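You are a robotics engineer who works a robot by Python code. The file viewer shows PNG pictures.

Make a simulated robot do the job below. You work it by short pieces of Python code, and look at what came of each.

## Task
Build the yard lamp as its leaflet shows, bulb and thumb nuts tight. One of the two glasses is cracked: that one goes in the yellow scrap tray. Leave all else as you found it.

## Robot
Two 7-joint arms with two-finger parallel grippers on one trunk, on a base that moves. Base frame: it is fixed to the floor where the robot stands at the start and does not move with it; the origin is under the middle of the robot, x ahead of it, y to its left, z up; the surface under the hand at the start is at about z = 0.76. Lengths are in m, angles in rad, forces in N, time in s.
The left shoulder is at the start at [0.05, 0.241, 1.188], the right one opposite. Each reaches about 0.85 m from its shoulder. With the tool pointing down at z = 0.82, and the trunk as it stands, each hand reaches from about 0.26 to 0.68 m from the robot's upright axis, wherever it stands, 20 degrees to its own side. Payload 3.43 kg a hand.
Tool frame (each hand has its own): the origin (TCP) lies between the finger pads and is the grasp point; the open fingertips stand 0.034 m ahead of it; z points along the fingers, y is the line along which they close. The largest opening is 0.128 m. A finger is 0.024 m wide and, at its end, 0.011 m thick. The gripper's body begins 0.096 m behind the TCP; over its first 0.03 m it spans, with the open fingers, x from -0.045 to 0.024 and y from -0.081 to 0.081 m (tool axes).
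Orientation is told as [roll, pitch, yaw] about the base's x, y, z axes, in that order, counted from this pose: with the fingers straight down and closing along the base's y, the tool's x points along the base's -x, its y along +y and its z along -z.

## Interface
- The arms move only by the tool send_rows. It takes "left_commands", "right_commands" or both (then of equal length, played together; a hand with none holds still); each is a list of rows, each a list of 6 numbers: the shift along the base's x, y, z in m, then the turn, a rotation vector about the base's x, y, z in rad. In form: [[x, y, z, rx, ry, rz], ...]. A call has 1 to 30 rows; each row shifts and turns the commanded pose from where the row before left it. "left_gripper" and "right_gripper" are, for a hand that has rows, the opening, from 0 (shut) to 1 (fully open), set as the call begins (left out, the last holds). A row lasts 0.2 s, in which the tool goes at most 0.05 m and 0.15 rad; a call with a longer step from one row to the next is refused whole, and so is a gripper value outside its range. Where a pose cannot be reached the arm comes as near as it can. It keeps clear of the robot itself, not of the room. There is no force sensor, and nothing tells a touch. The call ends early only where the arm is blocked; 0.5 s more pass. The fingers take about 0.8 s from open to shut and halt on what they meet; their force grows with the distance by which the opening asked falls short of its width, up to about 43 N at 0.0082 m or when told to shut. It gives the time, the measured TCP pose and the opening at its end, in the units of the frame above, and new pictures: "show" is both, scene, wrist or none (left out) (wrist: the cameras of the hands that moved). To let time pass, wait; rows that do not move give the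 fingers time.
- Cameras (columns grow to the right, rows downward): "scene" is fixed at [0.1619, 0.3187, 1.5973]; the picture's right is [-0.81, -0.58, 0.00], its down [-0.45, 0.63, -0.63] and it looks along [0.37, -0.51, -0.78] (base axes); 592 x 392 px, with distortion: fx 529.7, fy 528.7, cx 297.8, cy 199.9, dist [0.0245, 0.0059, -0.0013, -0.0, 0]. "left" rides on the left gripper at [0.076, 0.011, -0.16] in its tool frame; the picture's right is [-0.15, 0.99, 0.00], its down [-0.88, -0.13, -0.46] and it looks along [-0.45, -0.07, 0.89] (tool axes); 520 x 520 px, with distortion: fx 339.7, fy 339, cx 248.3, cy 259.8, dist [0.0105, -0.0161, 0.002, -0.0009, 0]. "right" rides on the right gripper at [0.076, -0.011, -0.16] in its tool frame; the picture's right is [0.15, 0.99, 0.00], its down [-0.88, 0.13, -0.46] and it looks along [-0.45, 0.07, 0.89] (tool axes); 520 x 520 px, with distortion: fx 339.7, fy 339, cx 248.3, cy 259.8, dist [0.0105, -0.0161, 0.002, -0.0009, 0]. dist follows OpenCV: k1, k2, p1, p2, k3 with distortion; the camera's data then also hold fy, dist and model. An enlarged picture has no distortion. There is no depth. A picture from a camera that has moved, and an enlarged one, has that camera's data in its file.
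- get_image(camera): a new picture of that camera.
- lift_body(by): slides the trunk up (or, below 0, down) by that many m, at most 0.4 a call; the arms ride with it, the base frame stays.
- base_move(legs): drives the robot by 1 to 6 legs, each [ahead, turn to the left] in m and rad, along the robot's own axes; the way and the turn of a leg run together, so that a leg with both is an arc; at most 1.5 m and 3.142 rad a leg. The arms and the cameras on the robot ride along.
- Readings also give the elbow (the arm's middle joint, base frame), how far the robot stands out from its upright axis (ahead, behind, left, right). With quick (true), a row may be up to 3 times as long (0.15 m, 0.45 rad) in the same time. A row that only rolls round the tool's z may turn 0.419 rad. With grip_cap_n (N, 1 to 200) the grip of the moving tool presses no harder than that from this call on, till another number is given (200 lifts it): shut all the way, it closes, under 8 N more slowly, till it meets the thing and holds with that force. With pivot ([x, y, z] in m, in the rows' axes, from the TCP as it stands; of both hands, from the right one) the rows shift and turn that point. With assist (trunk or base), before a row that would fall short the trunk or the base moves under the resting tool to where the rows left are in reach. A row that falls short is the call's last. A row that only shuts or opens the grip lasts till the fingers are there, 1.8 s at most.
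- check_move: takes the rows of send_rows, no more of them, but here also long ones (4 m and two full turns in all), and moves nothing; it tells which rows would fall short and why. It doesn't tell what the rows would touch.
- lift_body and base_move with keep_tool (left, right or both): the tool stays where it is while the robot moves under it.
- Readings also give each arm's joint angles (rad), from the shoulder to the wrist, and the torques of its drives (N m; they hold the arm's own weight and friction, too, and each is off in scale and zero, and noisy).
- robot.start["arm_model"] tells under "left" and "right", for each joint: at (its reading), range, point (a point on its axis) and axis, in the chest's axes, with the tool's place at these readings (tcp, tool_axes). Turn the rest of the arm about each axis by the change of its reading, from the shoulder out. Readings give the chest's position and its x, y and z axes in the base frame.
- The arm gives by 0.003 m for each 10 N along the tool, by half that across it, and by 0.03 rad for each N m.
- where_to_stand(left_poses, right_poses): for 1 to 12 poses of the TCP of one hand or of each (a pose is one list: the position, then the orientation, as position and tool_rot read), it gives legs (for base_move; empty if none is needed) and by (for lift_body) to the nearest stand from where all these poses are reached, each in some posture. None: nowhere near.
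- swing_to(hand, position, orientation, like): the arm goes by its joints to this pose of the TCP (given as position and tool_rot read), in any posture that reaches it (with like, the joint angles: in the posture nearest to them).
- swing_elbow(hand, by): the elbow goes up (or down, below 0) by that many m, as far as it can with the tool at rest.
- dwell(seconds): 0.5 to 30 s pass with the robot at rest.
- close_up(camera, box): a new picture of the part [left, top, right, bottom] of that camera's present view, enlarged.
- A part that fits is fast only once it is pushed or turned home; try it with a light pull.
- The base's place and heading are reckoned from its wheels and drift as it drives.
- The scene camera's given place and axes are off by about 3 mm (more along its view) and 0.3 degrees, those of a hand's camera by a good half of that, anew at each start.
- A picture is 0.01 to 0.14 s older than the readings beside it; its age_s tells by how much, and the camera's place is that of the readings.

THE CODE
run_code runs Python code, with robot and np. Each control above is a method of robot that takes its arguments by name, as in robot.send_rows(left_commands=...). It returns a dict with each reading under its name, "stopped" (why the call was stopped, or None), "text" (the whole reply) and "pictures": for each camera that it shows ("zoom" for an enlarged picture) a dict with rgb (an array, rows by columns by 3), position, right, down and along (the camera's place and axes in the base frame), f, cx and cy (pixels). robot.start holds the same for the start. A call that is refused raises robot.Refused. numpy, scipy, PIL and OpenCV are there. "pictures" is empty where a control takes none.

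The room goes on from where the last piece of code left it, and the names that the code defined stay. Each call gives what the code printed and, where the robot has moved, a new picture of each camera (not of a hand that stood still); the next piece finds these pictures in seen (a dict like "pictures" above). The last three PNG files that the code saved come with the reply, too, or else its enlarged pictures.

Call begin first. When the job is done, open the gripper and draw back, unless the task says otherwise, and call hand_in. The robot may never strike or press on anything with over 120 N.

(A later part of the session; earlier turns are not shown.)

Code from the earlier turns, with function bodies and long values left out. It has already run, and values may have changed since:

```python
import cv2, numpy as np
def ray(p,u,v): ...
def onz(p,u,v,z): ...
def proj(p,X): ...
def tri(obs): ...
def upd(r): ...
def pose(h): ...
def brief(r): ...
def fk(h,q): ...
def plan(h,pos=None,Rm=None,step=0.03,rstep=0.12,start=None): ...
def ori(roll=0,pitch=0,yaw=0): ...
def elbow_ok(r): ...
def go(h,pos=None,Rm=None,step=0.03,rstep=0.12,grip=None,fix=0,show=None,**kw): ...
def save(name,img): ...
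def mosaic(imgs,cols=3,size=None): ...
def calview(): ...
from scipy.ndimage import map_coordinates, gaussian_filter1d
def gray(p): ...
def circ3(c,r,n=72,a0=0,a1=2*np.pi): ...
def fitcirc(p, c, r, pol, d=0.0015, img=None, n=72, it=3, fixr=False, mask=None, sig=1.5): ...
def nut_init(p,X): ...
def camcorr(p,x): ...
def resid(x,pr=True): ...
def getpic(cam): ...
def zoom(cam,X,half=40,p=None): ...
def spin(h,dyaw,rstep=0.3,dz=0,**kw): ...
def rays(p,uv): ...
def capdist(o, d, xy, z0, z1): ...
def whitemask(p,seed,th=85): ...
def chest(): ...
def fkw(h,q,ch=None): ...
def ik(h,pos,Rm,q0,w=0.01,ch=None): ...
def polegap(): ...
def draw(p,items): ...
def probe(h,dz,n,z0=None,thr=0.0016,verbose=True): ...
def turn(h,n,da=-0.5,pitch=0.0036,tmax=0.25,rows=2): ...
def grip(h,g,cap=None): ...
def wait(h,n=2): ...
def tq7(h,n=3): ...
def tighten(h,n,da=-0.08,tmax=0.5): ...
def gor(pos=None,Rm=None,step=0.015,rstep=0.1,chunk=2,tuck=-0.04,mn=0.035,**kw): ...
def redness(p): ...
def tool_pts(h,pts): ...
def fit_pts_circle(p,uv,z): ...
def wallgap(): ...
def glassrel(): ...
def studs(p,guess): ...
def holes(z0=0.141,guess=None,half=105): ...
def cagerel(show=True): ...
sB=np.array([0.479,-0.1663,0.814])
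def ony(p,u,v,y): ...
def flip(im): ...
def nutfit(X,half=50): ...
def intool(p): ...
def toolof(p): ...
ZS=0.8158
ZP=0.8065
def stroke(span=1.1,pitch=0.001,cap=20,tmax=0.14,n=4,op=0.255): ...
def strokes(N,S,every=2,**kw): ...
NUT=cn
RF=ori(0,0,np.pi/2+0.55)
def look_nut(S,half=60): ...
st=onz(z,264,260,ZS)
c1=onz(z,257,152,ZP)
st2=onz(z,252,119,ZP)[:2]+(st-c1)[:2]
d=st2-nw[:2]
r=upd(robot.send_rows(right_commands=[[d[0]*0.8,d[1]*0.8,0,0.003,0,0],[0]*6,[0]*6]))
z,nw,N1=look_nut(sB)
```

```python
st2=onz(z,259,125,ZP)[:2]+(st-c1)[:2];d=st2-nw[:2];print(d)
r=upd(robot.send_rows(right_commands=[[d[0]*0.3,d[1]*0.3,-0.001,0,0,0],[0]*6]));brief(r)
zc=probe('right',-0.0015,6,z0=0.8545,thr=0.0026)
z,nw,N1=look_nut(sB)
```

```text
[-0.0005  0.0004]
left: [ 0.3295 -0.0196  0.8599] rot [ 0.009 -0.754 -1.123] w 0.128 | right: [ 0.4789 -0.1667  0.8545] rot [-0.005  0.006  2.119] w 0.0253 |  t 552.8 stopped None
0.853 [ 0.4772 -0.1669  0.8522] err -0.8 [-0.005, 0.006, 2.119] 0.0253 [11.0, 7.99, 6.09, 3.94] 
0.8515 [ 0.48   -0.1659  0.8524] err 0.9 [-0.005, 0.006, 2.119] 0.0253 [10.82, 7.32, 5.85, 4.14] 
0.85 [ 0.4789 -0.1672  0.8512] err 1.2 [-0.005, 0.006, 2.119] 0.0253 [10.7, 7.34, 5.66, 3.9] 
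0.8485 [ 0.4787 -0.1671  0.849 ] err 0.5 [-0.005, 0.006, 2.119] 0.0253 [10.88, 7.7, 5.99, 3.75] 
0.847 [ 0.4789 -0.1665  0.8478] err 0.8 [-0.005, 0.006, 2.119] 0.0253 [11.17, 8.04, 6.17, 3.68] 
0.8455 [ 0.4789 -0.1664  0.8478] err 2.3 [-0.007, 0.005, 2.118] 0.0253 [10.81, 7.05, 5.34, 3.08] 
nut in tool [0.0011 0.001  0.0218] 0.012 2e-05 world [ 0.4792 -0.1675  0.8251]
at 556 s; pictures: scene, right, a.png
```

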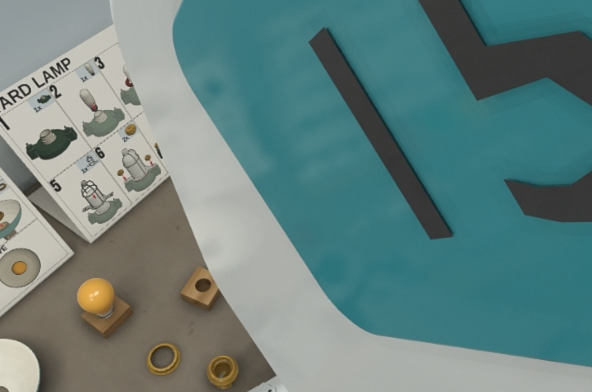

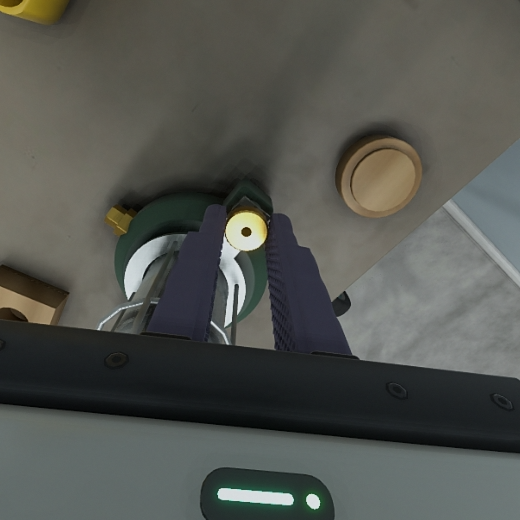

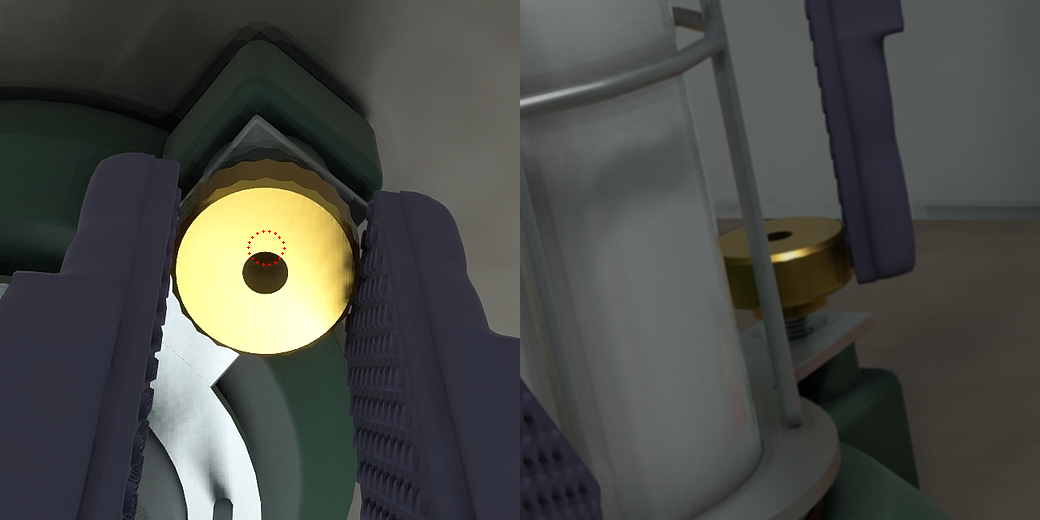

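```python
r=turn('right',4,da=-0.275,pitch=0.001,tmax=0.2)
def strokes(N,S,every=2,ztarget=None,**kw):
    ims=[];s=None
    for i in range(N):
        if ztarget is not None and i%3==2:
            r=grip('right',0.255);dz=ztarget-0.000175*i-r['right_position'][2]
            if wallgap()<0.04: upd(robot.swing_elbow(hand='right',by=-0.03));print('tuck',wallgap())
            if abs(dz)>0.001: upd(robot.send_rows(right_commands=[[0,0,float(np.clip(dz*0.7,-0.002,0.002)),0,0,0]]))
        s=stroke(**kw)
        if s or i%every==every-1: ims.append(flip(zoom('left',S+[0,0,0.005],44)['rgb'])[160:420,130:390])
        if s or wallgap()<0.025:break
    if ims: save('a.png',np.hstack(ims))
    print(i+1,s);return s
s=strokes(10,sB,ztarget=0.8478)
```

```text
[ 0.479  -0.1664  0.8477] [-0.007, 0.006, 1.843] 0.0253 q7 -1.541 tq [8.85, 7.75, 5.02, 3.34, -0.2, -0.53, 0.06] L [0.3295, -0.0194, 0.86] 
[ 0.4791 -0.1663  0.8477] [-0.01, 0.003, 1.575] 0.0253 q7 -1.285 tq [8.7, 8.15, 4.85, 2.99, -0.29, -0.7, 0.06] L [0.3295, -0.0194, 0.86] 
[ 0.4792 -0.1662  0.8476] [-0.012, 0.005, 1.296] 0.0253 q7 -1.021 tq [8.46, 8.71, 4.44, 3.27, 0.0, -0.71, 0.04] L [0.3295, -0.0194, 0.86] 
[ 0.4794 -0.1664  0.8475] [-0.01, -0.002, 1.017] 0.0253 q7 -0.764 tq [9.3, 7.82, 4.65, 3.03, -0.13, -0.75, 0.05] L [0.3295, -0.0194, 0.86] 
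[0.4799, -0.1674, 0.8465] -> [0.4794, -0.1675, 0.8462] yaw 2.121 1.017 w 0.0246 0.0246 t7 [-0.02, -0.04, 0.03, 0.06] t1 11.37 gap 0.078 
[0.4773, -0.1672, 0.8461] -> [0.4789, -0.1663, 0.8466] yaw 2.125 1.019 w 0.0248 0.0248 t7 [0.06, 0.02, 0.07, 0.06] t1 9.85 gap 0.076 
[0.4799, -0.1667, 0.8465] -> [0.4799, -0.1665, 0.8463] yaw 2.125 1.019 w 0.0248 0.0248 t7 [-0.04, 0.04, 0.02, 0.06] t1 10.62 gap 0.077 
[0.4786, -0.1671, 0.8445] -> [0.4796, -0.1656, 0.8452] yaw 2.125 1.02 w 0.0245 0.0245 t7 [0.05, 0.08, 0.02, 0.05] t1 11.15 gap 0.074 
[0.4782, -0.1674, 0.8448] -> [0.4792, -0.1657, 0.8461] yaw 2.121 1.017 w 0.0249 0.0249 t7 [0.04, 0.03, 0.02, 0.04] t1 10.75 gap 0.076 
[0.4784, -0.1656, 0.8457] -> [0.4798, -0.1664, 0.8461] yaw 2.124 1.017 w 0.0248 0.0248 t7 [0.06, 0.05, 0.01, 0.04] t1 12.64 gap 0.075 
[0.478, -0.1665, 0.8447] -> [0.4779, -0.1669, 0.845] yaw 2.125 1.018 w 0.0251 0.0248 t7 [-0.09, 0.05, 0.02, 0.04] t1 12.73 gap 0.078 
[0.4783, -0.1668, 0.846] -> [0.4786, -0.1669, 0.8458] yaw 2.125 1.023 w 0.025 0.0247 t7 [0.05, -0.01, 0.03, 0.04] t1 11.83 gap 0.076 
[0.4793, -0.1663, 0.8466] -> [0.4795, -0.1665, 0.8464] yaw 2.126 1.018 w 0.0245 0.0245 t7 [0.03, 0.03, 0.04, 0.0] t1 11.83 gap 0.078 
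[0.4796, -0.167, 0.847] -> [0.4799, -0.1667, 0.8469] yaw 2.124 1.014 w 0.0253 0.0253 t7 [0.02, 0.03, 0.05, 0.05] t1 10.77 gap 0.074 
10 None
at 623 s; pictures: scene, right, a.png
```

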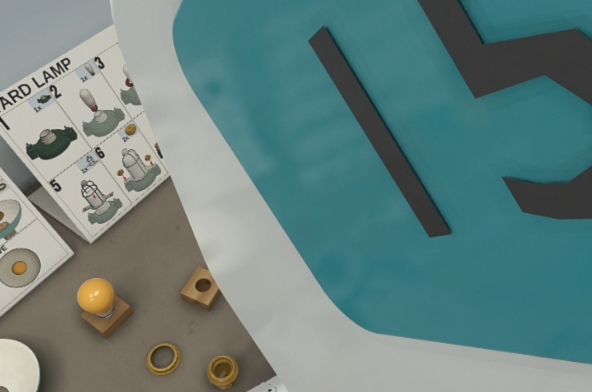

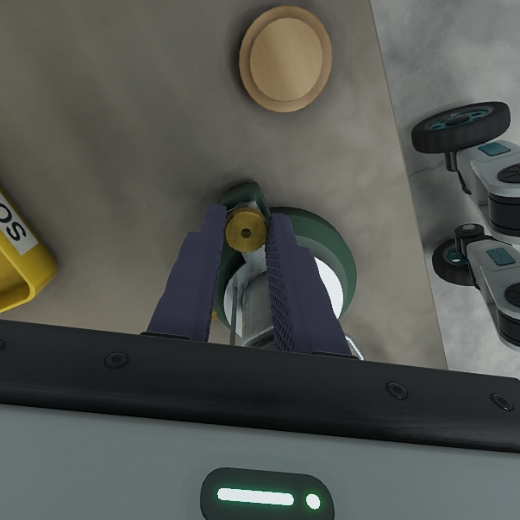

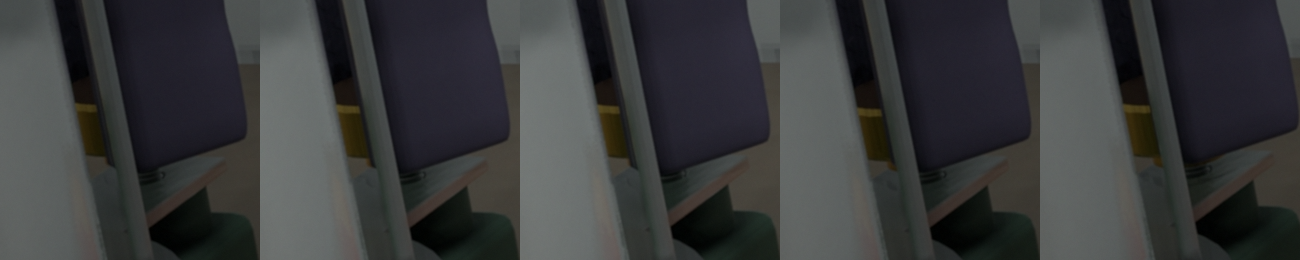

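```python
s=strokes(15,sB,every=3,ztarget=0.8457,tmax=0.12)
r=grip('right',0.255);r=upd(robot.send_rows(right_commands=[[0,0,0,0,0,0.275]]*4+[[0]*6]));brief(r)
save('b.png',flip(zoom('left',sB+[0,0,0.005],44)['rgb']))
r=upd(robot.send_rows(right_commands=[[0,0,0,0,0,-0.275]]*4+[[0]*6]));brief(r)
```

```text
[0.4794, -0.1666, 0.8468] -> [0.4786, -0.1668, 0.8456] yaw 2.124 1.017 w 0.0245 0.0245 t7 [0.05, -0.03, 0.03, 0.04] t1 10.49 gap 0.075 
[0.4784, -0.1666, 0.8462] -> [0.4794, -0.1668, 0.8463] yaw 2.124 1.017 w 0.025 0.0249 t7 [0.05, 0.0, -0.02, 0.06] t1 9.57 gap 0.071 
[0.4793, -0.1668, 0.8462] -> [0.4794, -0.1669, 0.846] yaw 2.121 1.019 w 0.0246 0.0246 t7 [0.05, 0.05, 0.05, 0.05] t1 9.77 gap 0.07 
[0.4782, -0.1679, 0.8463] -> [0.4785, -0.1663, 0.8467] yaw 2.124 1.017 w 0.0246 0.0248 t7 [0.02, -0.04, 0.05, 0.06] t1 10.11 gap 0.069 
[0.4787, -0.1672, 0.8468] -> [0.4786, -0.1669, 0.8466] yaw 2.125 1.017 w 0.0247 0.0247 t7 [-0.02, 0.0, 0.01, 0.04] t1 10.52 gap 0.071 
[0.4788, -0.1669, 0.8456] -> [0.4787, -0.1665, 0.8454] yaw 2.124 1.02 w 0.0245 0.0245 t7 [-0.05, 0.03, 0.04, 0.03] t1 10.31 gap 0.07 
[0.4785, -0.1658, 0.8444] -> [0.479, -0.1651, 0.8445] yaw 2.124 1.022 w 0.0249 0.0249 t7 [0.07, -0.02, 0.04, 0.07] t1 10.95 gap 0.072 
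[0.4785, -0.1665, 0.8449] -> [0.4789, -0.1664, 0.8447] yaw 2.123 1.021 w 0.0248 0.0248 t7 [0.07, -0.03, 0.07, 0.07] t1 11.32 gap 0.07 
[0.4786, -0.1679, 0.844] -> [0.4788, -0.1679, 0.844] yaw 2.125 1.019 w 0.0247 0.0249 t7 [0.03, 0.07, 0.07, 0.02] t1 10.29 gap 0.072 
[0.478, -0.1666, 0.8456] -> [0.4785, -0.1662, 0.8457] yaw 2.127 1.021 w 0.0249 0.025 t7 [-0.05, 0.05, 0.05, 0.05] t1 11.51 gap 0.067 
[0.4778, -0.1669, 0.8437] -> [0.4801, -0.1665, 0.8453] yaw 2.125 1.017 w 0.0247 0.0248 t7 [0.03, 0.03, 0.03, -0.08] t1 12.54 gap 0.07 
[0.479, -0.1674, 0.8436] -> [0.4791, -0.1674, 0.8436] yaw 2.126 1.02 w 0.0249 0.0249 t7 [0.05, 0.05, 0.08, 0.02] t1 10.87 gap 0.069 
[0.4791, -0.1673, 0.8433] -> [0.4778, -0.1667, 0.8436] yaw 2.125 1.018 w 0.0248 0.0248 t7 [-0.03, 0.07, 0.02, 0.06] t1 10.82 gap 0.071 
[0.4777, -0.1662, 0.8441] -> [0.4781, -0.1664, 0.8439] yaw 2.125 1.019 w 0.0247 0.0247 t7 [-0.05, -0.04, 0.04, -0.03] t1 12.15 gap 0.072 
[0.4793, -0.1668, 0.8429] -> [0.4797, -0.1669, 0.8427] yaw 2.123 1.021 w 0.0251 0.0251 t7 [0.04, 0.06, 0.04, 0.06] t1 11.47 gap 0.069 
15 None
left: [ 0.3301 -0.0202  0.8615] rot [ 0.01  -0.755 -1.122] w 0.128 | right: [ 0.4794 -0.167   0.8428] rot [-0.003  0.004  2.124] w 0.0327 |  t 718.9 stopped None
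left: [ 0.3301 -0.0202  0.8616] rot [ 0.01  -0.755 -1.122] w 0.128 | right: [ 0.4792 -0.1673  0.8427] rot [-0.002 -0.004  1.016] w 0.0327 |  t 720.2 stopped None
at 720 s; pictures: scene, right, a.png, b.png
```

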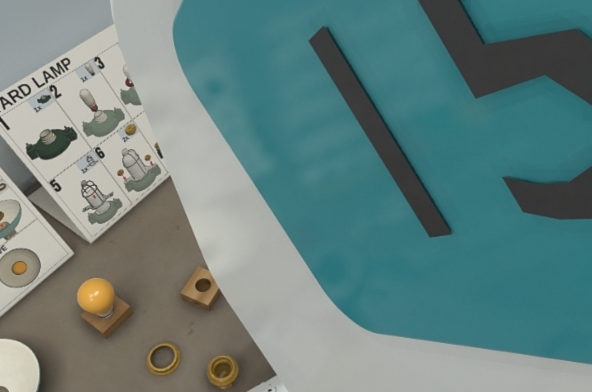

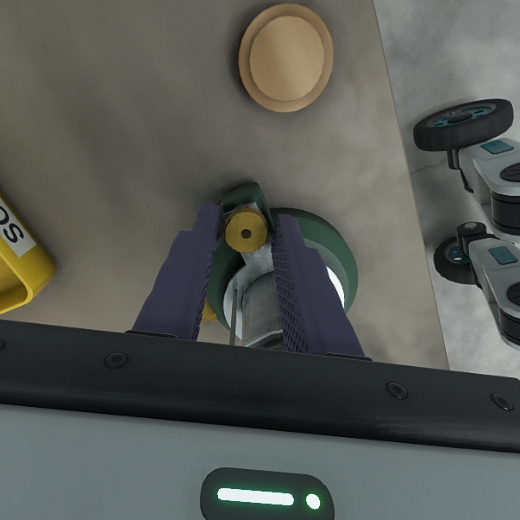

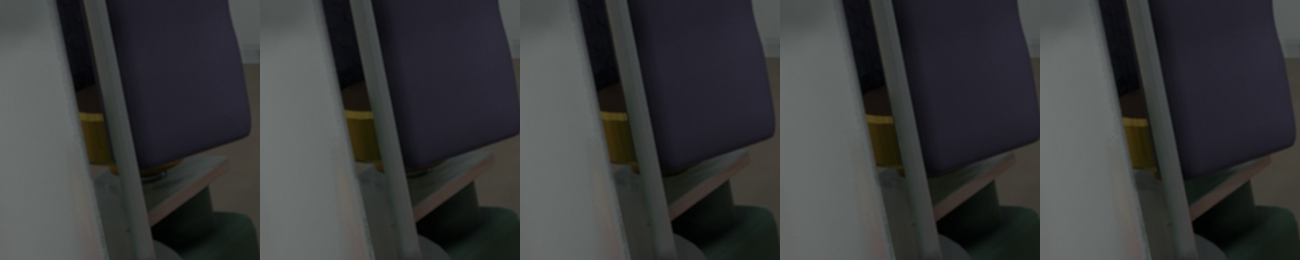

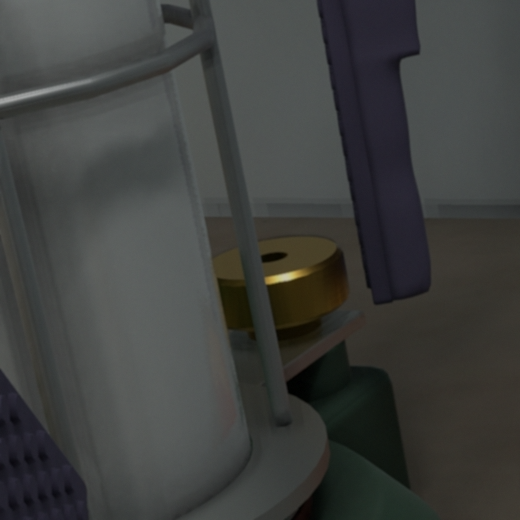

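```python
Lref=getpic('left');Lz0=zoom('left',[0.479,-0.08,0.79],110,Lref)
s=strokes(5,sB,every=1,tmax=0.16,n=8,cap=25)
Lz1=zoom('left',[0.479,-0.08,0.79],110)
save('b.png',np.hstack([flip(Lz0['rgb']),flip(Lz1['rgb'])]))
```

```text
[0.4796, -0.1674, 0.8431] -> [0.4791, -0.1671, 0.8429] yaw 2.126 1.023 w 0.0247 0.0247 t7 [0.04, 0.07, 0.04, 0.05, 0.05, 0.05, 0.04, 0.05] t1 10.09 gap 0.071 
[0.4785, -0.1663, 0.8422] -> [0.4793, -0.1665, 0.8431] yaw 2.125 1.018 w 0.0249 0.0246 t7 [0.04, 0.05, -0.03, 0.07, 0.03, 0.06, 0.06, 0.04] t1 13.53 gap 0.065 
[0.4791, -0.1668, 0.843] -> [0.479, -0.1668, 0.8428] yaw 2.125 1.16 w 0.0245 0.0245 t7 [-0.06, 0.12, 0.09, 0.1, 0.14, 0.15, 0.18] t1 10.57 gap 0.068 
3 tight
at 743 s; pictures: scene, right, a.png, b.png
```

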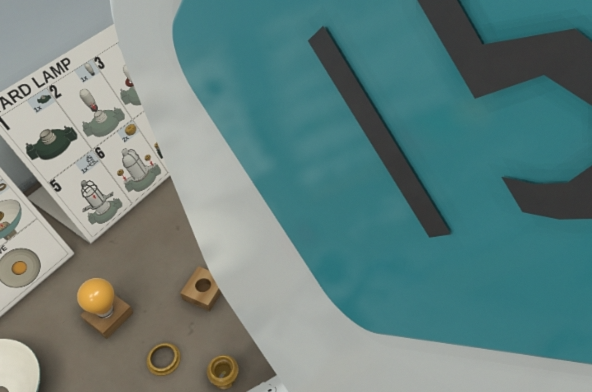

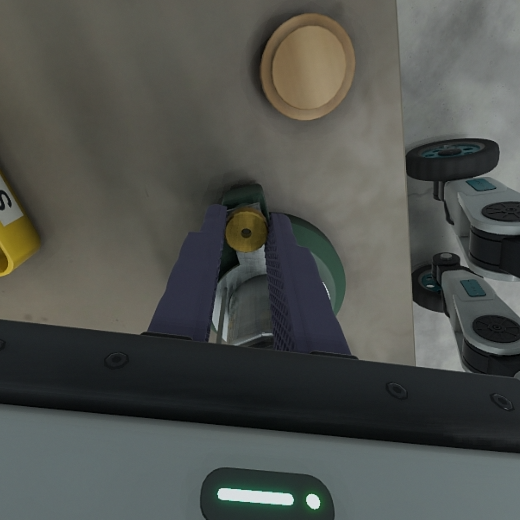

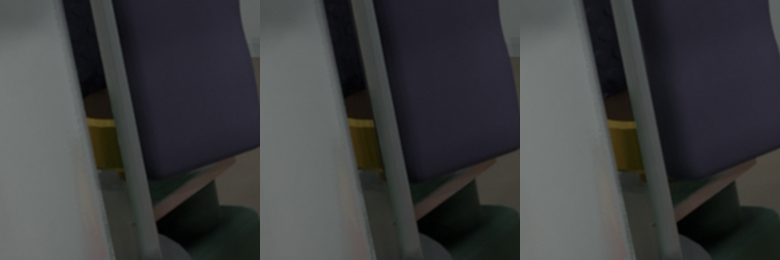

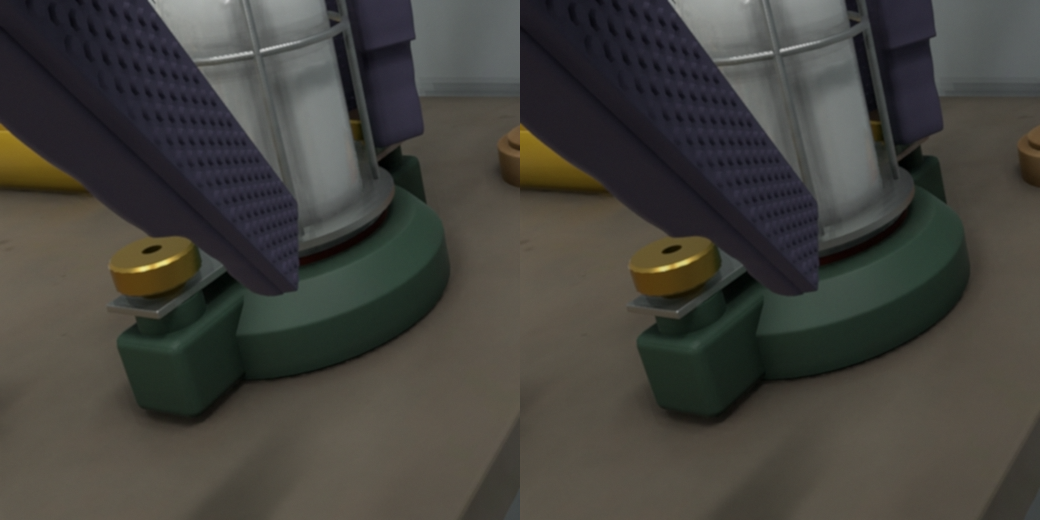

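```python
def lugshift(ref,box=(100,230,250,420)):
    # shift in px of the near lug against the table, in the left camera
    z=robot.close_up(camera='left',box=LB)['pictures']['zoom']
    a=flip(ref['rgb']).astype(np.float32).mean(2);b=flip(z['rgb']).astype(np.float32).mean(2)
    x0,y0,x1,y1=box;m=cv2.matchTemplate(b,a[y0:y1,x0:x1],cv2.TM_CCOEFF_NORMED);_,v,_,loc=cv2.minMaxLoc(m)
    return loc[0]-x0,loc[1]-y0,z
u,v=proj(getpic('left'),[0.479,-0.08,0.79])[0];LB=[int(u-110),int(v-110),int(u+110),int(v+110)]
ref=robot.close_up(camera='left',box=LB)['pictures']['zoom']
r=grip('right',0.255)
r=upd(robot.send_rows(right_commands=[[0,0,0,0,0,0.24]]*4+[[0]*6]));brief(r)
r=grip('right',0,38);brief(r)
for k in range(13):
    r=upd(robot.send_rows(right_commands=[[0,0,0,0,0,-0.08 if k<99 else -0.04]]));t7=r['right_joint torques'][6]
    dx,dy,zz=lugshift(ref);print(r['right_position'],r['right_tool_rot'],r['right_width'],t7,(dx,dy),r['stopped'] or '')
    if t7>0.55 or abs(dx)>6 or r['stopped']:break
save('b.png',np.hstack([flip(ref['rgb']),flip(zz['rgb'])]))
```

```text
left: [ 0.3301 -0.0201  0.8615] rot [ 0.01  -0.755 -1.122] w 0.128 | right: [ 0.4788 -0.1664  0.843 ] rot [-0.001  0.01   2.118] w 0.0324 |  t 745.2 stopped None
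left: [ 0.3302 -0.0201  0.8615] rot [ 0.01  -0.755 -1.122] w 0.128 | right: [ 0.4788 -0.1669  0.8431] rot [-0.004  0.001  2.121] w 0.0242 |  t 745.9 stopped None
[0.4788, -0.1669, 0.8431] [-0.007, 0.0, 2.046] 0.0242 0.18 (0, 0) 
[0.4787, -0.1666, 0.8431] [-0.006, 0.01, 1.964] 0.0242 0.12 (0, 0) 
[0.4788, -0.1667, 0.8431] [-0.004, 0.004, 1.886] 0.0242 0.18 (0, 0) 
[0.4788, -0.1667, 0.8431] [-0.006, 0.003, 1.808] 0.0242 0.2 (0, 0) 
[0.4788, -0.1667, 0.8431] [-0.006, 0.004, 1.723] 0.0242 0.19 (0, 0) 
[0.4788, -0.1667, 0.8431] [-0.005, 0.005, 1.645] 0.0242 0.11 (0, 0) 
[0.4789, -0.1667, 0.8431] [-0.005, 0.004, 1.568] 0.0242 0.22 (0, 0) 
[0.4789, -0.1667, 0.843] [-0.005, 0.003, 1.489] 0.0242 0.24 (0, 0) 
[0.4789, -0.1666, 0.843] [-0.004, 0.004, 1.403] 0.0242 0.2 (-1, 0) 
[0.479, -0.1666, 0.843] [-0.004, 0.003, 1.327] 0.0242 0.25 (0, 0) 
[0.479, -0.1666, 0.843] [-0.006, 0.001, 1.247] 0.0242 0.27 (-1, 0) 
[0.479, -0.1666, 0.843] [-0.005, 0.002, 1.167] 0.0242 0.25 (-1, 0) 
[0.479, -0.1666, 0.843] [-0.004, 0.001, 1.083] 0.0242 0.27 (-1, 0)
at 754 s; pictures: scene, right, b.png
```

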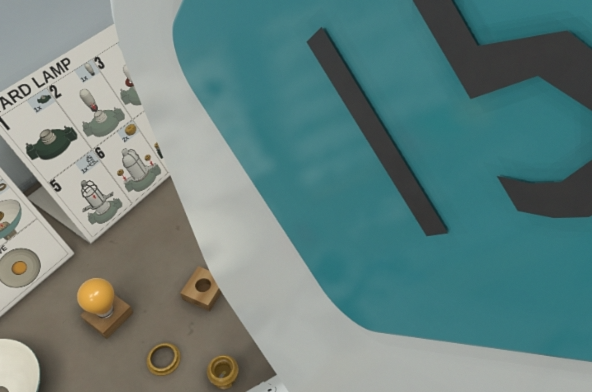

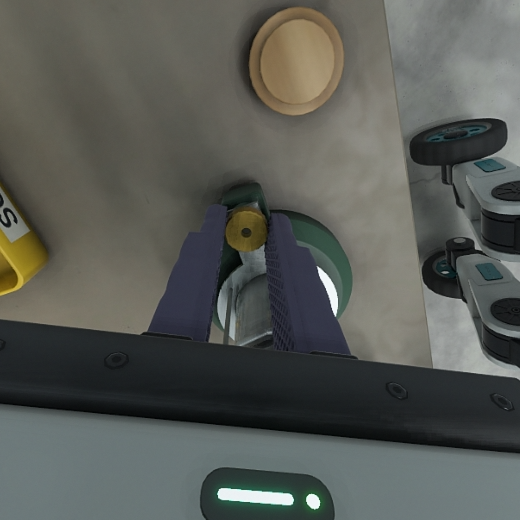

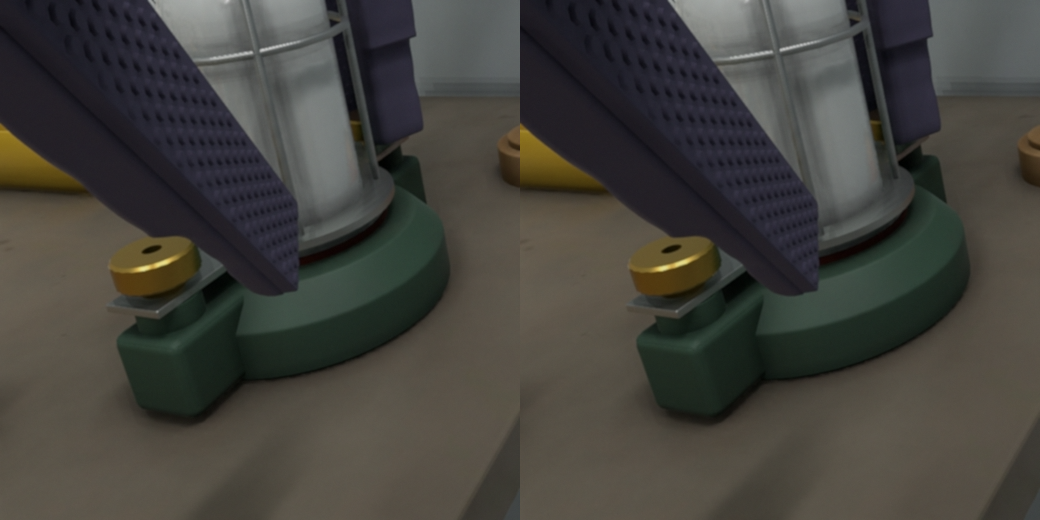

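```python
def tightstroke(back,n=13,tmax=0.55,cap=40,box=(100,230,250,420)):
    r=grip('right',0.255)
    r=upd(robot.send_rows(right_commands=[[0,0,0,0,0,back/4]]*4+[[0]*6]));brief(r)
    r=grip('right',0,cap);tot=0
    for k in range(n):
        r=upd(robot.send_rows(right_commands=[[0,0,0,0,0,-0.08]]));t7=r['right_joint torques'][6];tot+=0.08
        dx,dy,zz=lugshift(ref,box);print(r['right_position'],r['right_tool_rot'],r['right_width'],t7,(dx,dy),r['stopped'] or '')
        if t7>tmax or abs(dx)>6 or r['stopped']:break
    save('b.png',np.hstack([flip(ref['rgb']),flip(zz['rgb'])]));return tot,t7
print(tightstroke(1.04))
```

```text
left: [ 0.3301 -0.0202  0.8615] rot [ 0.007 -0.752 -1.122] w 0.128 | right: [ 0.4785 -0.1657  0.8421] rot [0.    0.006 2.12 ] w 0.0325 |  t 757.0 stopped None
[0.4783, -0.1659, 0.8422] [-0.003, 0.003, 2.041] 0.0244 0.18 (-1, 0) 
[0.4783, -0.1658, 0.8422] [-0.003, 0.004, 1.967] 0.0244 0.07 (0, 0) 
[0.4785, -0.166, 0.8422] [-0.002, 0.0, 1.89] 0.0244 0.28 (0, 0) 
[0.4785, -0.1661, 0.8422] [0.0, 0.0, 1.812] 0.0243 0.3 (0, 0) 
[0.4786, -0.166, 0.8422] [-0.003, 0.002, 1.731] 0.0243 0.32 (0, 0) 
[0.4786, -0.1661, 0.8422] [-0.001, 0.002, 1.651] 0.0243 0.33 (0, 0) 
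[0.4786, -0.166, 0.8423] [-0.002, 0.003, 1.572] 0.0243 0.34 (-1, 0) 
[0.4786, -0.166, 0.8422] [-0.004, 0.005, 1.489] 0.0243 0.29 (-1, 0) 
[0.4786, -0.1661, 0.8422] [-0.003, 0.001, 1.412] 0.0243 0.34 (0, -1) 
[0.4785, -0.1662, 0.8423] [-0.004, -0.002, 1.334] 0.0243 0.36 (0, -1) 
[0.4785, -0.1661, 0.8423] [-0.005, 0.006, 1.247] 0.0243 0.16 (0, -1) 
[0.4785, -0.1661, 0.8423] [-0.006, 0.007, 1.173] 0.0243 0.4 (0, -1) 
[0.4785, -0.1661, 0.8423] [-0.005, 0.007, 1.093] 0.0243 0.37 (0, -1) 
(1.0399999999999998, 0.37)
at 765 s; pictures: scene, b.png
```

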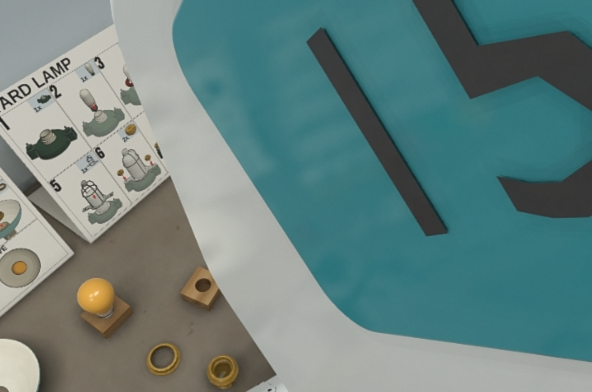

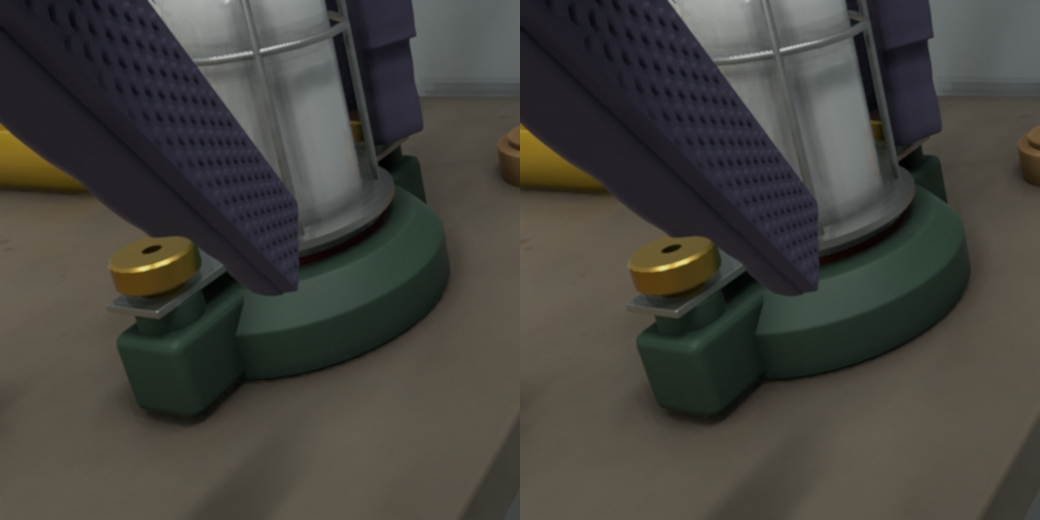

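```python
print(tightstroke(1.04))
```

```text
left: [ 0.3312 -0.0202  0.861 ] rot [ 0.008 -0.754 -1.125] w 0.128 | right: [ 0.4778 -0.1673  0.8445] rot [-0.006  0.     2.125] w 0.0324 |  t 768.1 stopped None
[0.4788, -0.1672, 0.8422] [-0.001, 0.008, 2.053] 0.0245 0.27 (-1, 0) 
[0.4788, -0.1671, 0.8424] [-0.002, 0.009, 1.965] 0.0246 0.22 (-1, 0) 
[0.4788, -0.1672, 0.8424] [-0.003, 0.009, 1.891] 0.0241 0.33 (-1, 0) 
[0.4789, -0.1673, 0.8424] [-0.002, 0.009, 1.817] 0.0241 0.44 (-1, 0) 
[0.4788, -0.1673, 0.8424] [-0.007, 0.006, 1.726] 0.0241 0.16 (-1, 0) 
[0.4788, -0.1673, 0.8424] [-0.004, 0.006, 1.657] 0.0241 0.43 (-1, 0) 
[0.479, -0.1673, 0.8424] [-0.005, 0.005, 1.572] 0.0241 0.33 (-1, 0) 
[0.4791, -0.1676, 0.8425] [-0.001, 0.006, 1.496] 0.0242 0.38 (-1, 0) 
[0.4785, -0.1674, 0.8434] [-0.003, 0.002, 1.407] 0.0245 0.3 (-1, 0) 
[0.4785, -0.1675, 0.8435] [0.0, 0.003, 1.332] 0.0242 0.23 (-1, 0) 
[0.4785, -0.167, 0.8435] [-0.004, 0.005, 1.253] 0.0247 0.36 (-1, 0) 
[0.477, -0.1659, 0.8424] [0.0, 0.002, 1.173] 0.0246 0.42 (0, -1) 
[0.4769, -0.1662, 0.8424] [-0.002, 0.005, 1.096] 0.0248 0.39 (-1, 0) 
(1.0399999999999998, 0.39)
at 776 s; pictures: scene, b.png
```

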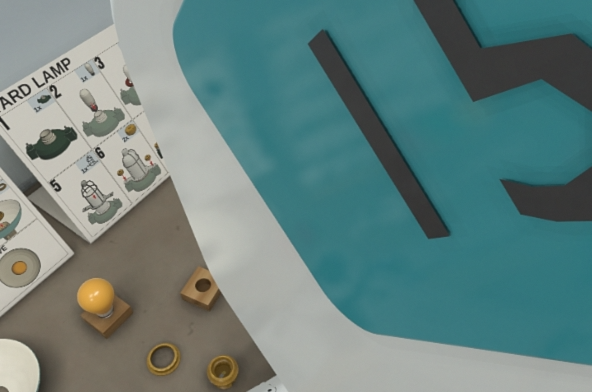

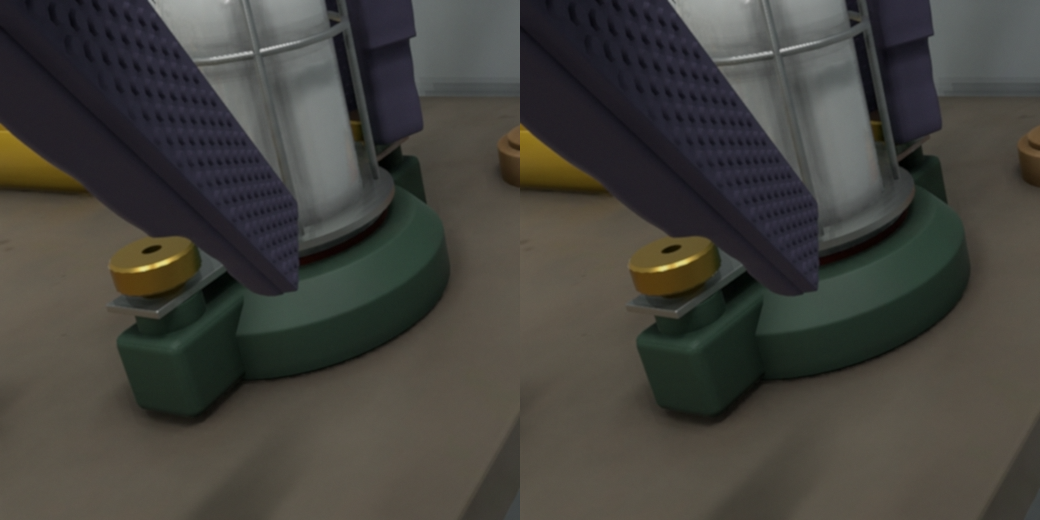

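```python
def knurl(half=44):
    t,Rm=pose('right');z=zoom('right',t-[0,0,0.0225],half);q=intool(z)
    img=z['rgb'][...,0].astype(float)
    best=None
    for dx in(-0.001,0,0.001,0.002):
        c,rr,res=fitcirc(q,[dx,0.001,0.0222],0.012,-1,0.0006,img=img)
        if best is None or res<best[2]:best=(c,rr,res)
    c,rr,res=best
    a=np.linspace(-np.pi/4,np.pi/4,180,endpoint=False);rs=np.linspace(rr*1.0,rr*1.5,50)
    X=c+rs[:,None,None]*np.stack([np.cos(a),np.sin(a),0*a],1)[None];uv=proj(q,X.reshape(-1,3))
    strip=np.stack([map_coordinates(z['rgb'][...,k].astype(float),[uv[:,1],uv[:,0]],order=1).reshape(50,180) for k in range(3)],2)
    return z,np.clip(strip*1.5,0,255).astype(np.uint8),res
r=grip('right',0.255)
r=upd(robot.send_rows(right_commands=[[0.0003,0,0,0,0,0.15]]*4+[[0]*6]));brief(r)
r=grip('right',0,200);r=wait('right',2);brief(r)
strips=[];zs=[]
z,sp,res=knurl();strips.append(sp);zs.append(z)
for k in range(9):
    r=upd(robot.send_rows(right_commands=[[0,0,0,0,0,-0.04]]));t7=r['right_joint torques'][6]
    z,sp,res=knurl();strips.append(sp);zs.append(z)
    print(r['right_position'],r['right_tool_rot'],r['right_width'],t7,res,lugshift(ref)[:2])
    if t7>0.7:break
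save('a.png',cv2.resize(np.vstack(strips),None,fx=3,fy=1.6));save('b.png',np.hstack([zs[0]['rgb'],zs[-1]['rgb']]))
```

```text
left: [ 0.3306 -0.02    0.8621] rot [ 0.008 -0.754 -1.122] w 0.128 | right: [ 0.4789 -0.1682  0.8425] rot [-0.006  0.001  1.681] w 0.0327 |  t 778.9 stopped None
left: [ 0.3304 -0.0201  0.8622] rot [ 0.008 -0.754 -1.122] w 0.128 | right: [ 0.4782 -0.1672  0.8431] rot [-0.003  0.002  1.682] w 0.0247 |  t 780.1 stopped None
[0.4783, -0.167, 0.8432] [-0.002, 0.004, 1.649] 0.0246 0.19 1.7601461194524312e-06 (-1, 0)
[0.4783, -0.1675, 0.8432] [-0.003, -0.001, 1.608] 0.0246 0.19 4.201201497504997e-06 (-1, 0)
[0.4782, -0.167, 0.8432] [-0.004, 0.007, 1.571] 0.0246 0.23 1.790006467192705e-05 (-1, 0)
[0.4783, -0.167, 0.8432] [-0.001, 0.006, 1.528] 0.0241 0.26 1.9727244662742956e-05 (-1, 0)
[0.4783, -0.167, 0.8432] [0.001, 0.004, 1.495] 0.0241 0.36 1.453879096191893e-05 (-1, 0)
[0.4784, -0.1667, 0.8433] [0.005, 0.003, 1.455] 0.024 0.4 2.0101963842385044e-05 (-1, 0)
[0.4783, -0.1667, 0.8433] [0.0, 0.004, 1.415] 0.0242 0.38 1.5096117907995033e-05 (-1, 0)
[0.4789, -0.168, 0.8417] [0.001, 0.006, 1.374] 0.0242 0.34 1.8421440588166013e-05 (-1, 0)
[0.479, -0.168, 0.8418] [-0.002, 0.009, 1.334] 0.0242 0.3 1.6202659026166855e-05 (-1, 0)
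at 784 s; pictures: scene, right, a.png, b.png
```

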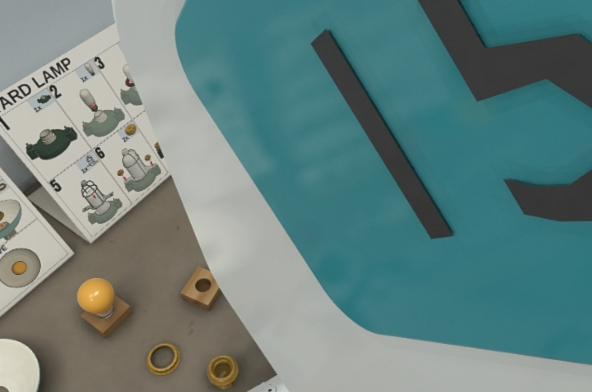

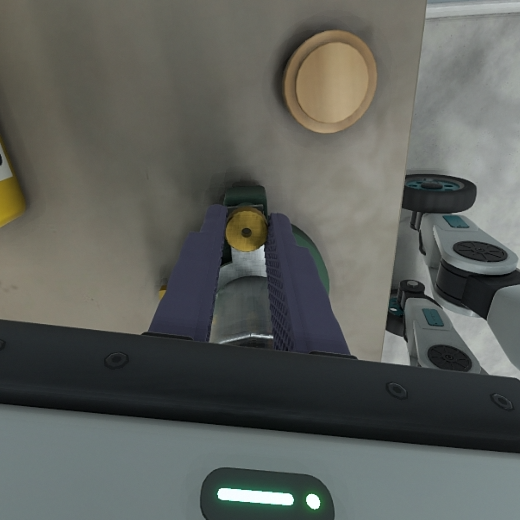

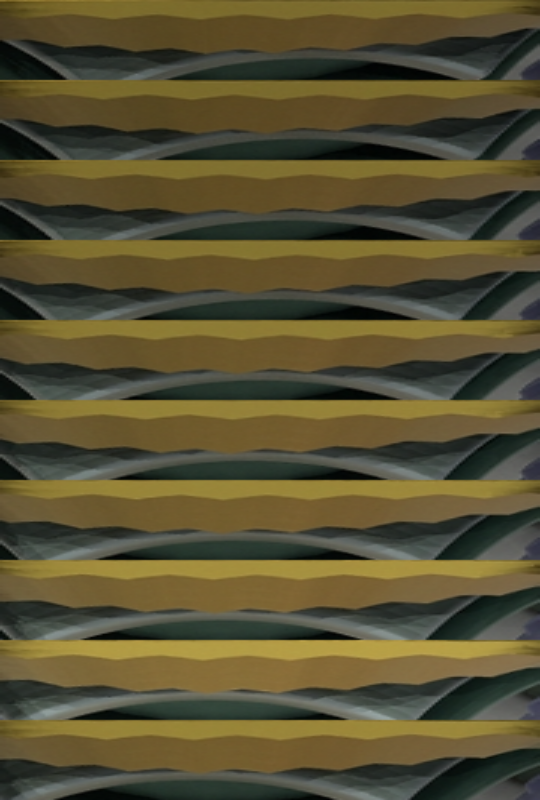

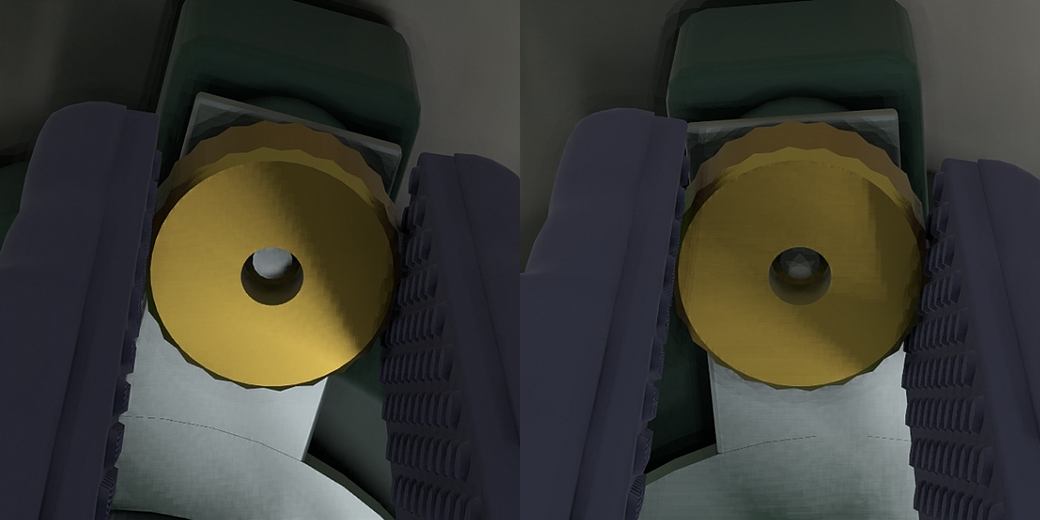

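```python
def phase(z,sp):
    g=sp[...,1].astype(float);gr=-gaussian_filter1d(g,1.2,axis=0,order=1)[3:22,20:170-10]
    w=np.clip(gr,0,None)**3;e=(w*np.arange(len(w))[:,None]).sum(0)/w.sum(0)
    a=np.linspace(-np.pi/4,np.pi/4,180,endpoint=False)[20:160]
    best=None
    for N in (24,):
        Am=np.c_[np.cos(N*a),np.sin(N*a),a*0+1,a,a*a];co,rs,_,_=np.linalg.lstsq(Am,e,rcond=None)
        ph=np.arctan2(co[1],co[0])/N
    tt,A=toolof(z);v=A@np.array([np.cos(ph),np.sin(ph),0])
    return round(np.degrees(np.arctan2(v[1],v[0]))%15,1),round(np.hypot(*co[:2]),2)
print([phase(z,sp) for z,sp in zip(zs,strips)])
def fullstroke(y0,y1,steps=8):
    r=grip('right',0.255);d=y0-r['right_tool_rot'][2]
    r=upd(robot.send_rows(right_commands=[[0,0,0,0,0,d/4]]*4+[[0]*6]))
    r=grip('right',0,200);r=wait('right',1);out=[]
    for k in range(steps):
        r=upd(robot.send_rows(right_commands=[[0,0,0,0,0,(y1-y0)/steps]]));t7=r['right_joint torques'][6]
        z,sp,res=knurl();out.append((t7,r['right_width'],phase(z,sp)[0]))
        if r['stopped']:print(r['stopped']);break
    print(r['right_position'],r['right_tool_rot'],out,lugshift(ref)[:2])
fullstroke(2.1,1.1,10);fullstroke(2.1,1.1,10)
```

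```text
[(np.float64(3.6), np.float64(1.37)), (np.float64(3.4), np.float64(1.23)), (np.float64(3.2), np.float64(1.21)), (np.float64(3.1), np.float64(0.98)), (np.float64(3.6), np.float64(1.06)), (np.float64(3.3), np.float64(1.31)), (np.float64(2.6), np.float64(1.54)), (np.float64(1.5), np.float64(1.53)), (np.float64(0.5), np.float64(1.36)), (np.float64(14.9), np.float64(1.27))]
[0.4781, -0.1658, 0.8427] [0.001, 0.004, 1.104] [(0.29, 0.0243, np.float64(14.7)), (0.34, 0.0243, np.float64(14.2)), (0.47, 0.0242, np.float64(13.1)), (0.38, 0.0245, np.float64(12.7)), (0.29, 0.0245, np.float64(12.1)), (0.16, 0.0244, np.float64(11.2)), (0.24, 0.0245, np.float64(11.2)), (0.36, 0.0241, np.float64(10.6)), (0.3, 0.0245, np.float64(9.7)), (0.26, 0.0243, np.float64(10.5))] (-1, 0)
[0.4787, -0.1662, 0.8438] [0.0, -0.002, 1.111] [(0.34, 0.0242, np.float64(8.8)), (0.28, 0.0243, np.float64(8.7)), (0.36, 0.0245, np.float64(8.1)), (0.42, 0.0243, np.float64(6.9)), (0.44, 0.0245, np.float64(6.5)), (0.33, 0.0246, np.float64(6.3)), (0.19, 0.0245, np.float64(5.3)), (0.32, 0.0242, np.float64(5.8)), (0.32, 0.024, np.float64(4.9)), (0.35, 0.0245, np.float64(3.8))] (-1, 0)
at 802 s; pictures: scene, right, 1462_zoom.png, 1465_zoom.png, 1466_zoom.png
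```

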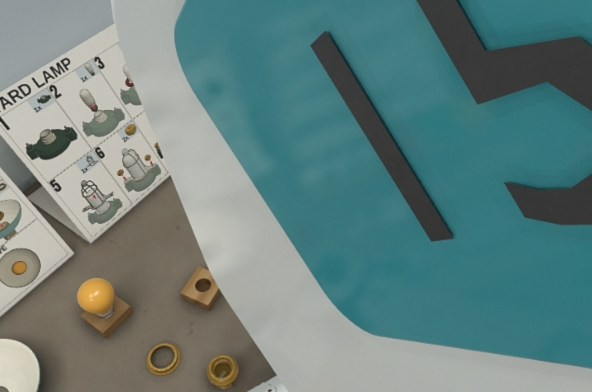

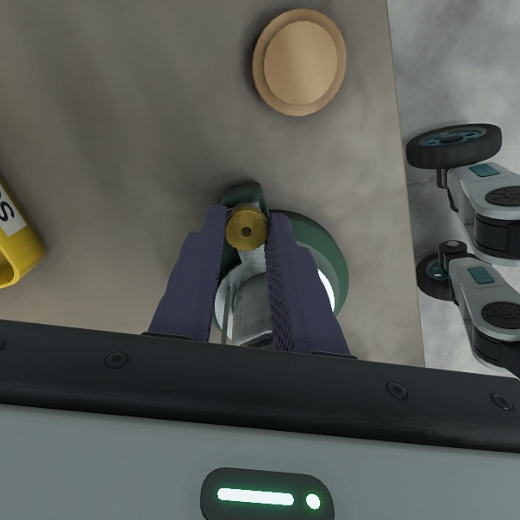

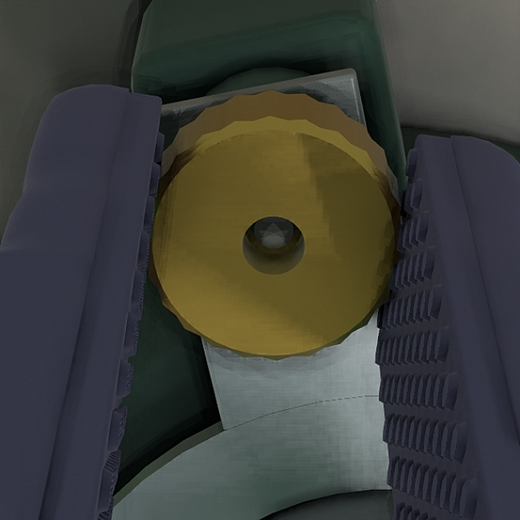

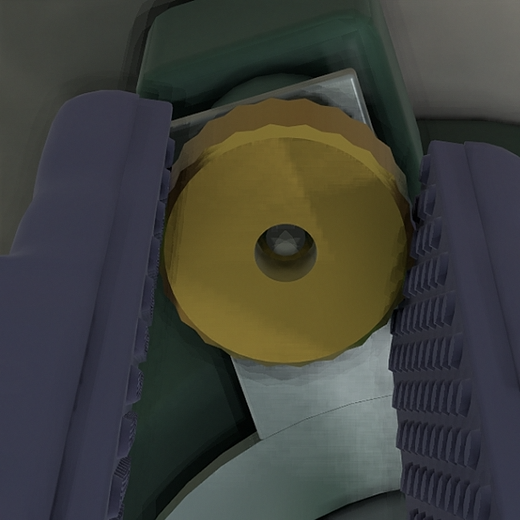

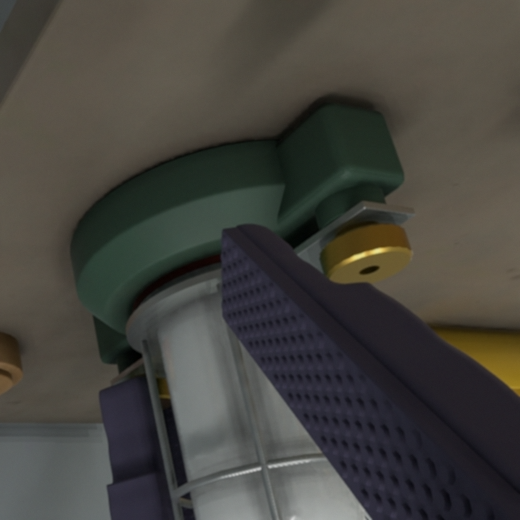

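```python
def fullstroke(y0,y1,steps=4,sub=3):
    r=grip('right',0.255);d=y0-r['right_tool_rot'][2]
    r=upd(robot.send_rows(right_commands=[[0,0,0,0,0,d/4]]*4+[[0]*6]))
    if r['stopped']:print(r['stopped']);return
    r=grip('right',0,200);r=wait('right',1);out=[]
    z,sp,res=knurl();p0=float(phase(z,sp)[0]);tot=0
    for k in range(steps):
        r=upd(robot.send_rows(right_commands=[[0,0,0,0,0,(y1-y0)/steps/sub]]*sub));t7=r['right_joint torques'][6]
        z,sp,res=knurl();p1=float(phase(z,sp)[0]);tot+=((p0-p1+3)%15)-3;p0=p1;out.append((t7,r['right_width'],p1))
        if r['stopped']:print(r['stopped']);break
    print(r['right_position'],out,'moved',round(tot,1));save('a.png',z['rgb'])
for i in range(6): fullstroke(2.1,1.1,5,2)
print(lugshift(ref)[:2])
```

```text
[0.4777, -0.167, 0.8437] [(0.37, 0.0241, 3.0), (0.35, 0.0242, 2.9), (0.39, 0.0249, 1.8), (0.2, 0.0248, 0.6), (0.32, 0.0241, 0.3)] moved 3.4
[0.4788, -0.1671, 0.8424] [(0.4, 0.024, 14.7), (0.3, 0.024, 14.6), (0.44, 0.0246, 12.7), (0.26, 0.0247, 11.8), (0.4, 0.0241, 12.5)] moved 2.4
[0.4781, -0.1666, 0.8433] [(0.28, 0.0244, 11.9), (0.31, 0.0245, 10.1), (0.38, 0.0245, 9.6), (0.34, 0.0248, 9.6), (0.27, 0.0245, 9.0)] moved 2.3
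[0.4793, -0.1679, 0.8429] [(0.26, 0.0242, 7.9), (0.38, 0.0242, 7.0), (0.38, 0.0242, 6.8), (0.37, 0.0247, 6.4), (0.21, 0.0246, 4.9)] moved 3.3
[0.4794, -0.1659, 0.8435] [(0.18, 0.0247, 4.5), (0.37, 0.024, 4.2), (0.26, 0.0244, 4.4), (0.43, 0.0246, 2.6), (0.19, 0.0246, 2.1)] moved 3.1
[0.4783, -0.1666, 0.8424] [(0.24, 0.0244, 1.5), (0.37, 0.0243, 1.7), (0.29, 0.0242, 0.5), (0.43, 0.0245, 14.6), (0.28, 0.0249, 14.1)] moved 2.9
(-2, 0)
at 842 s; pictures: scene, a.png
```

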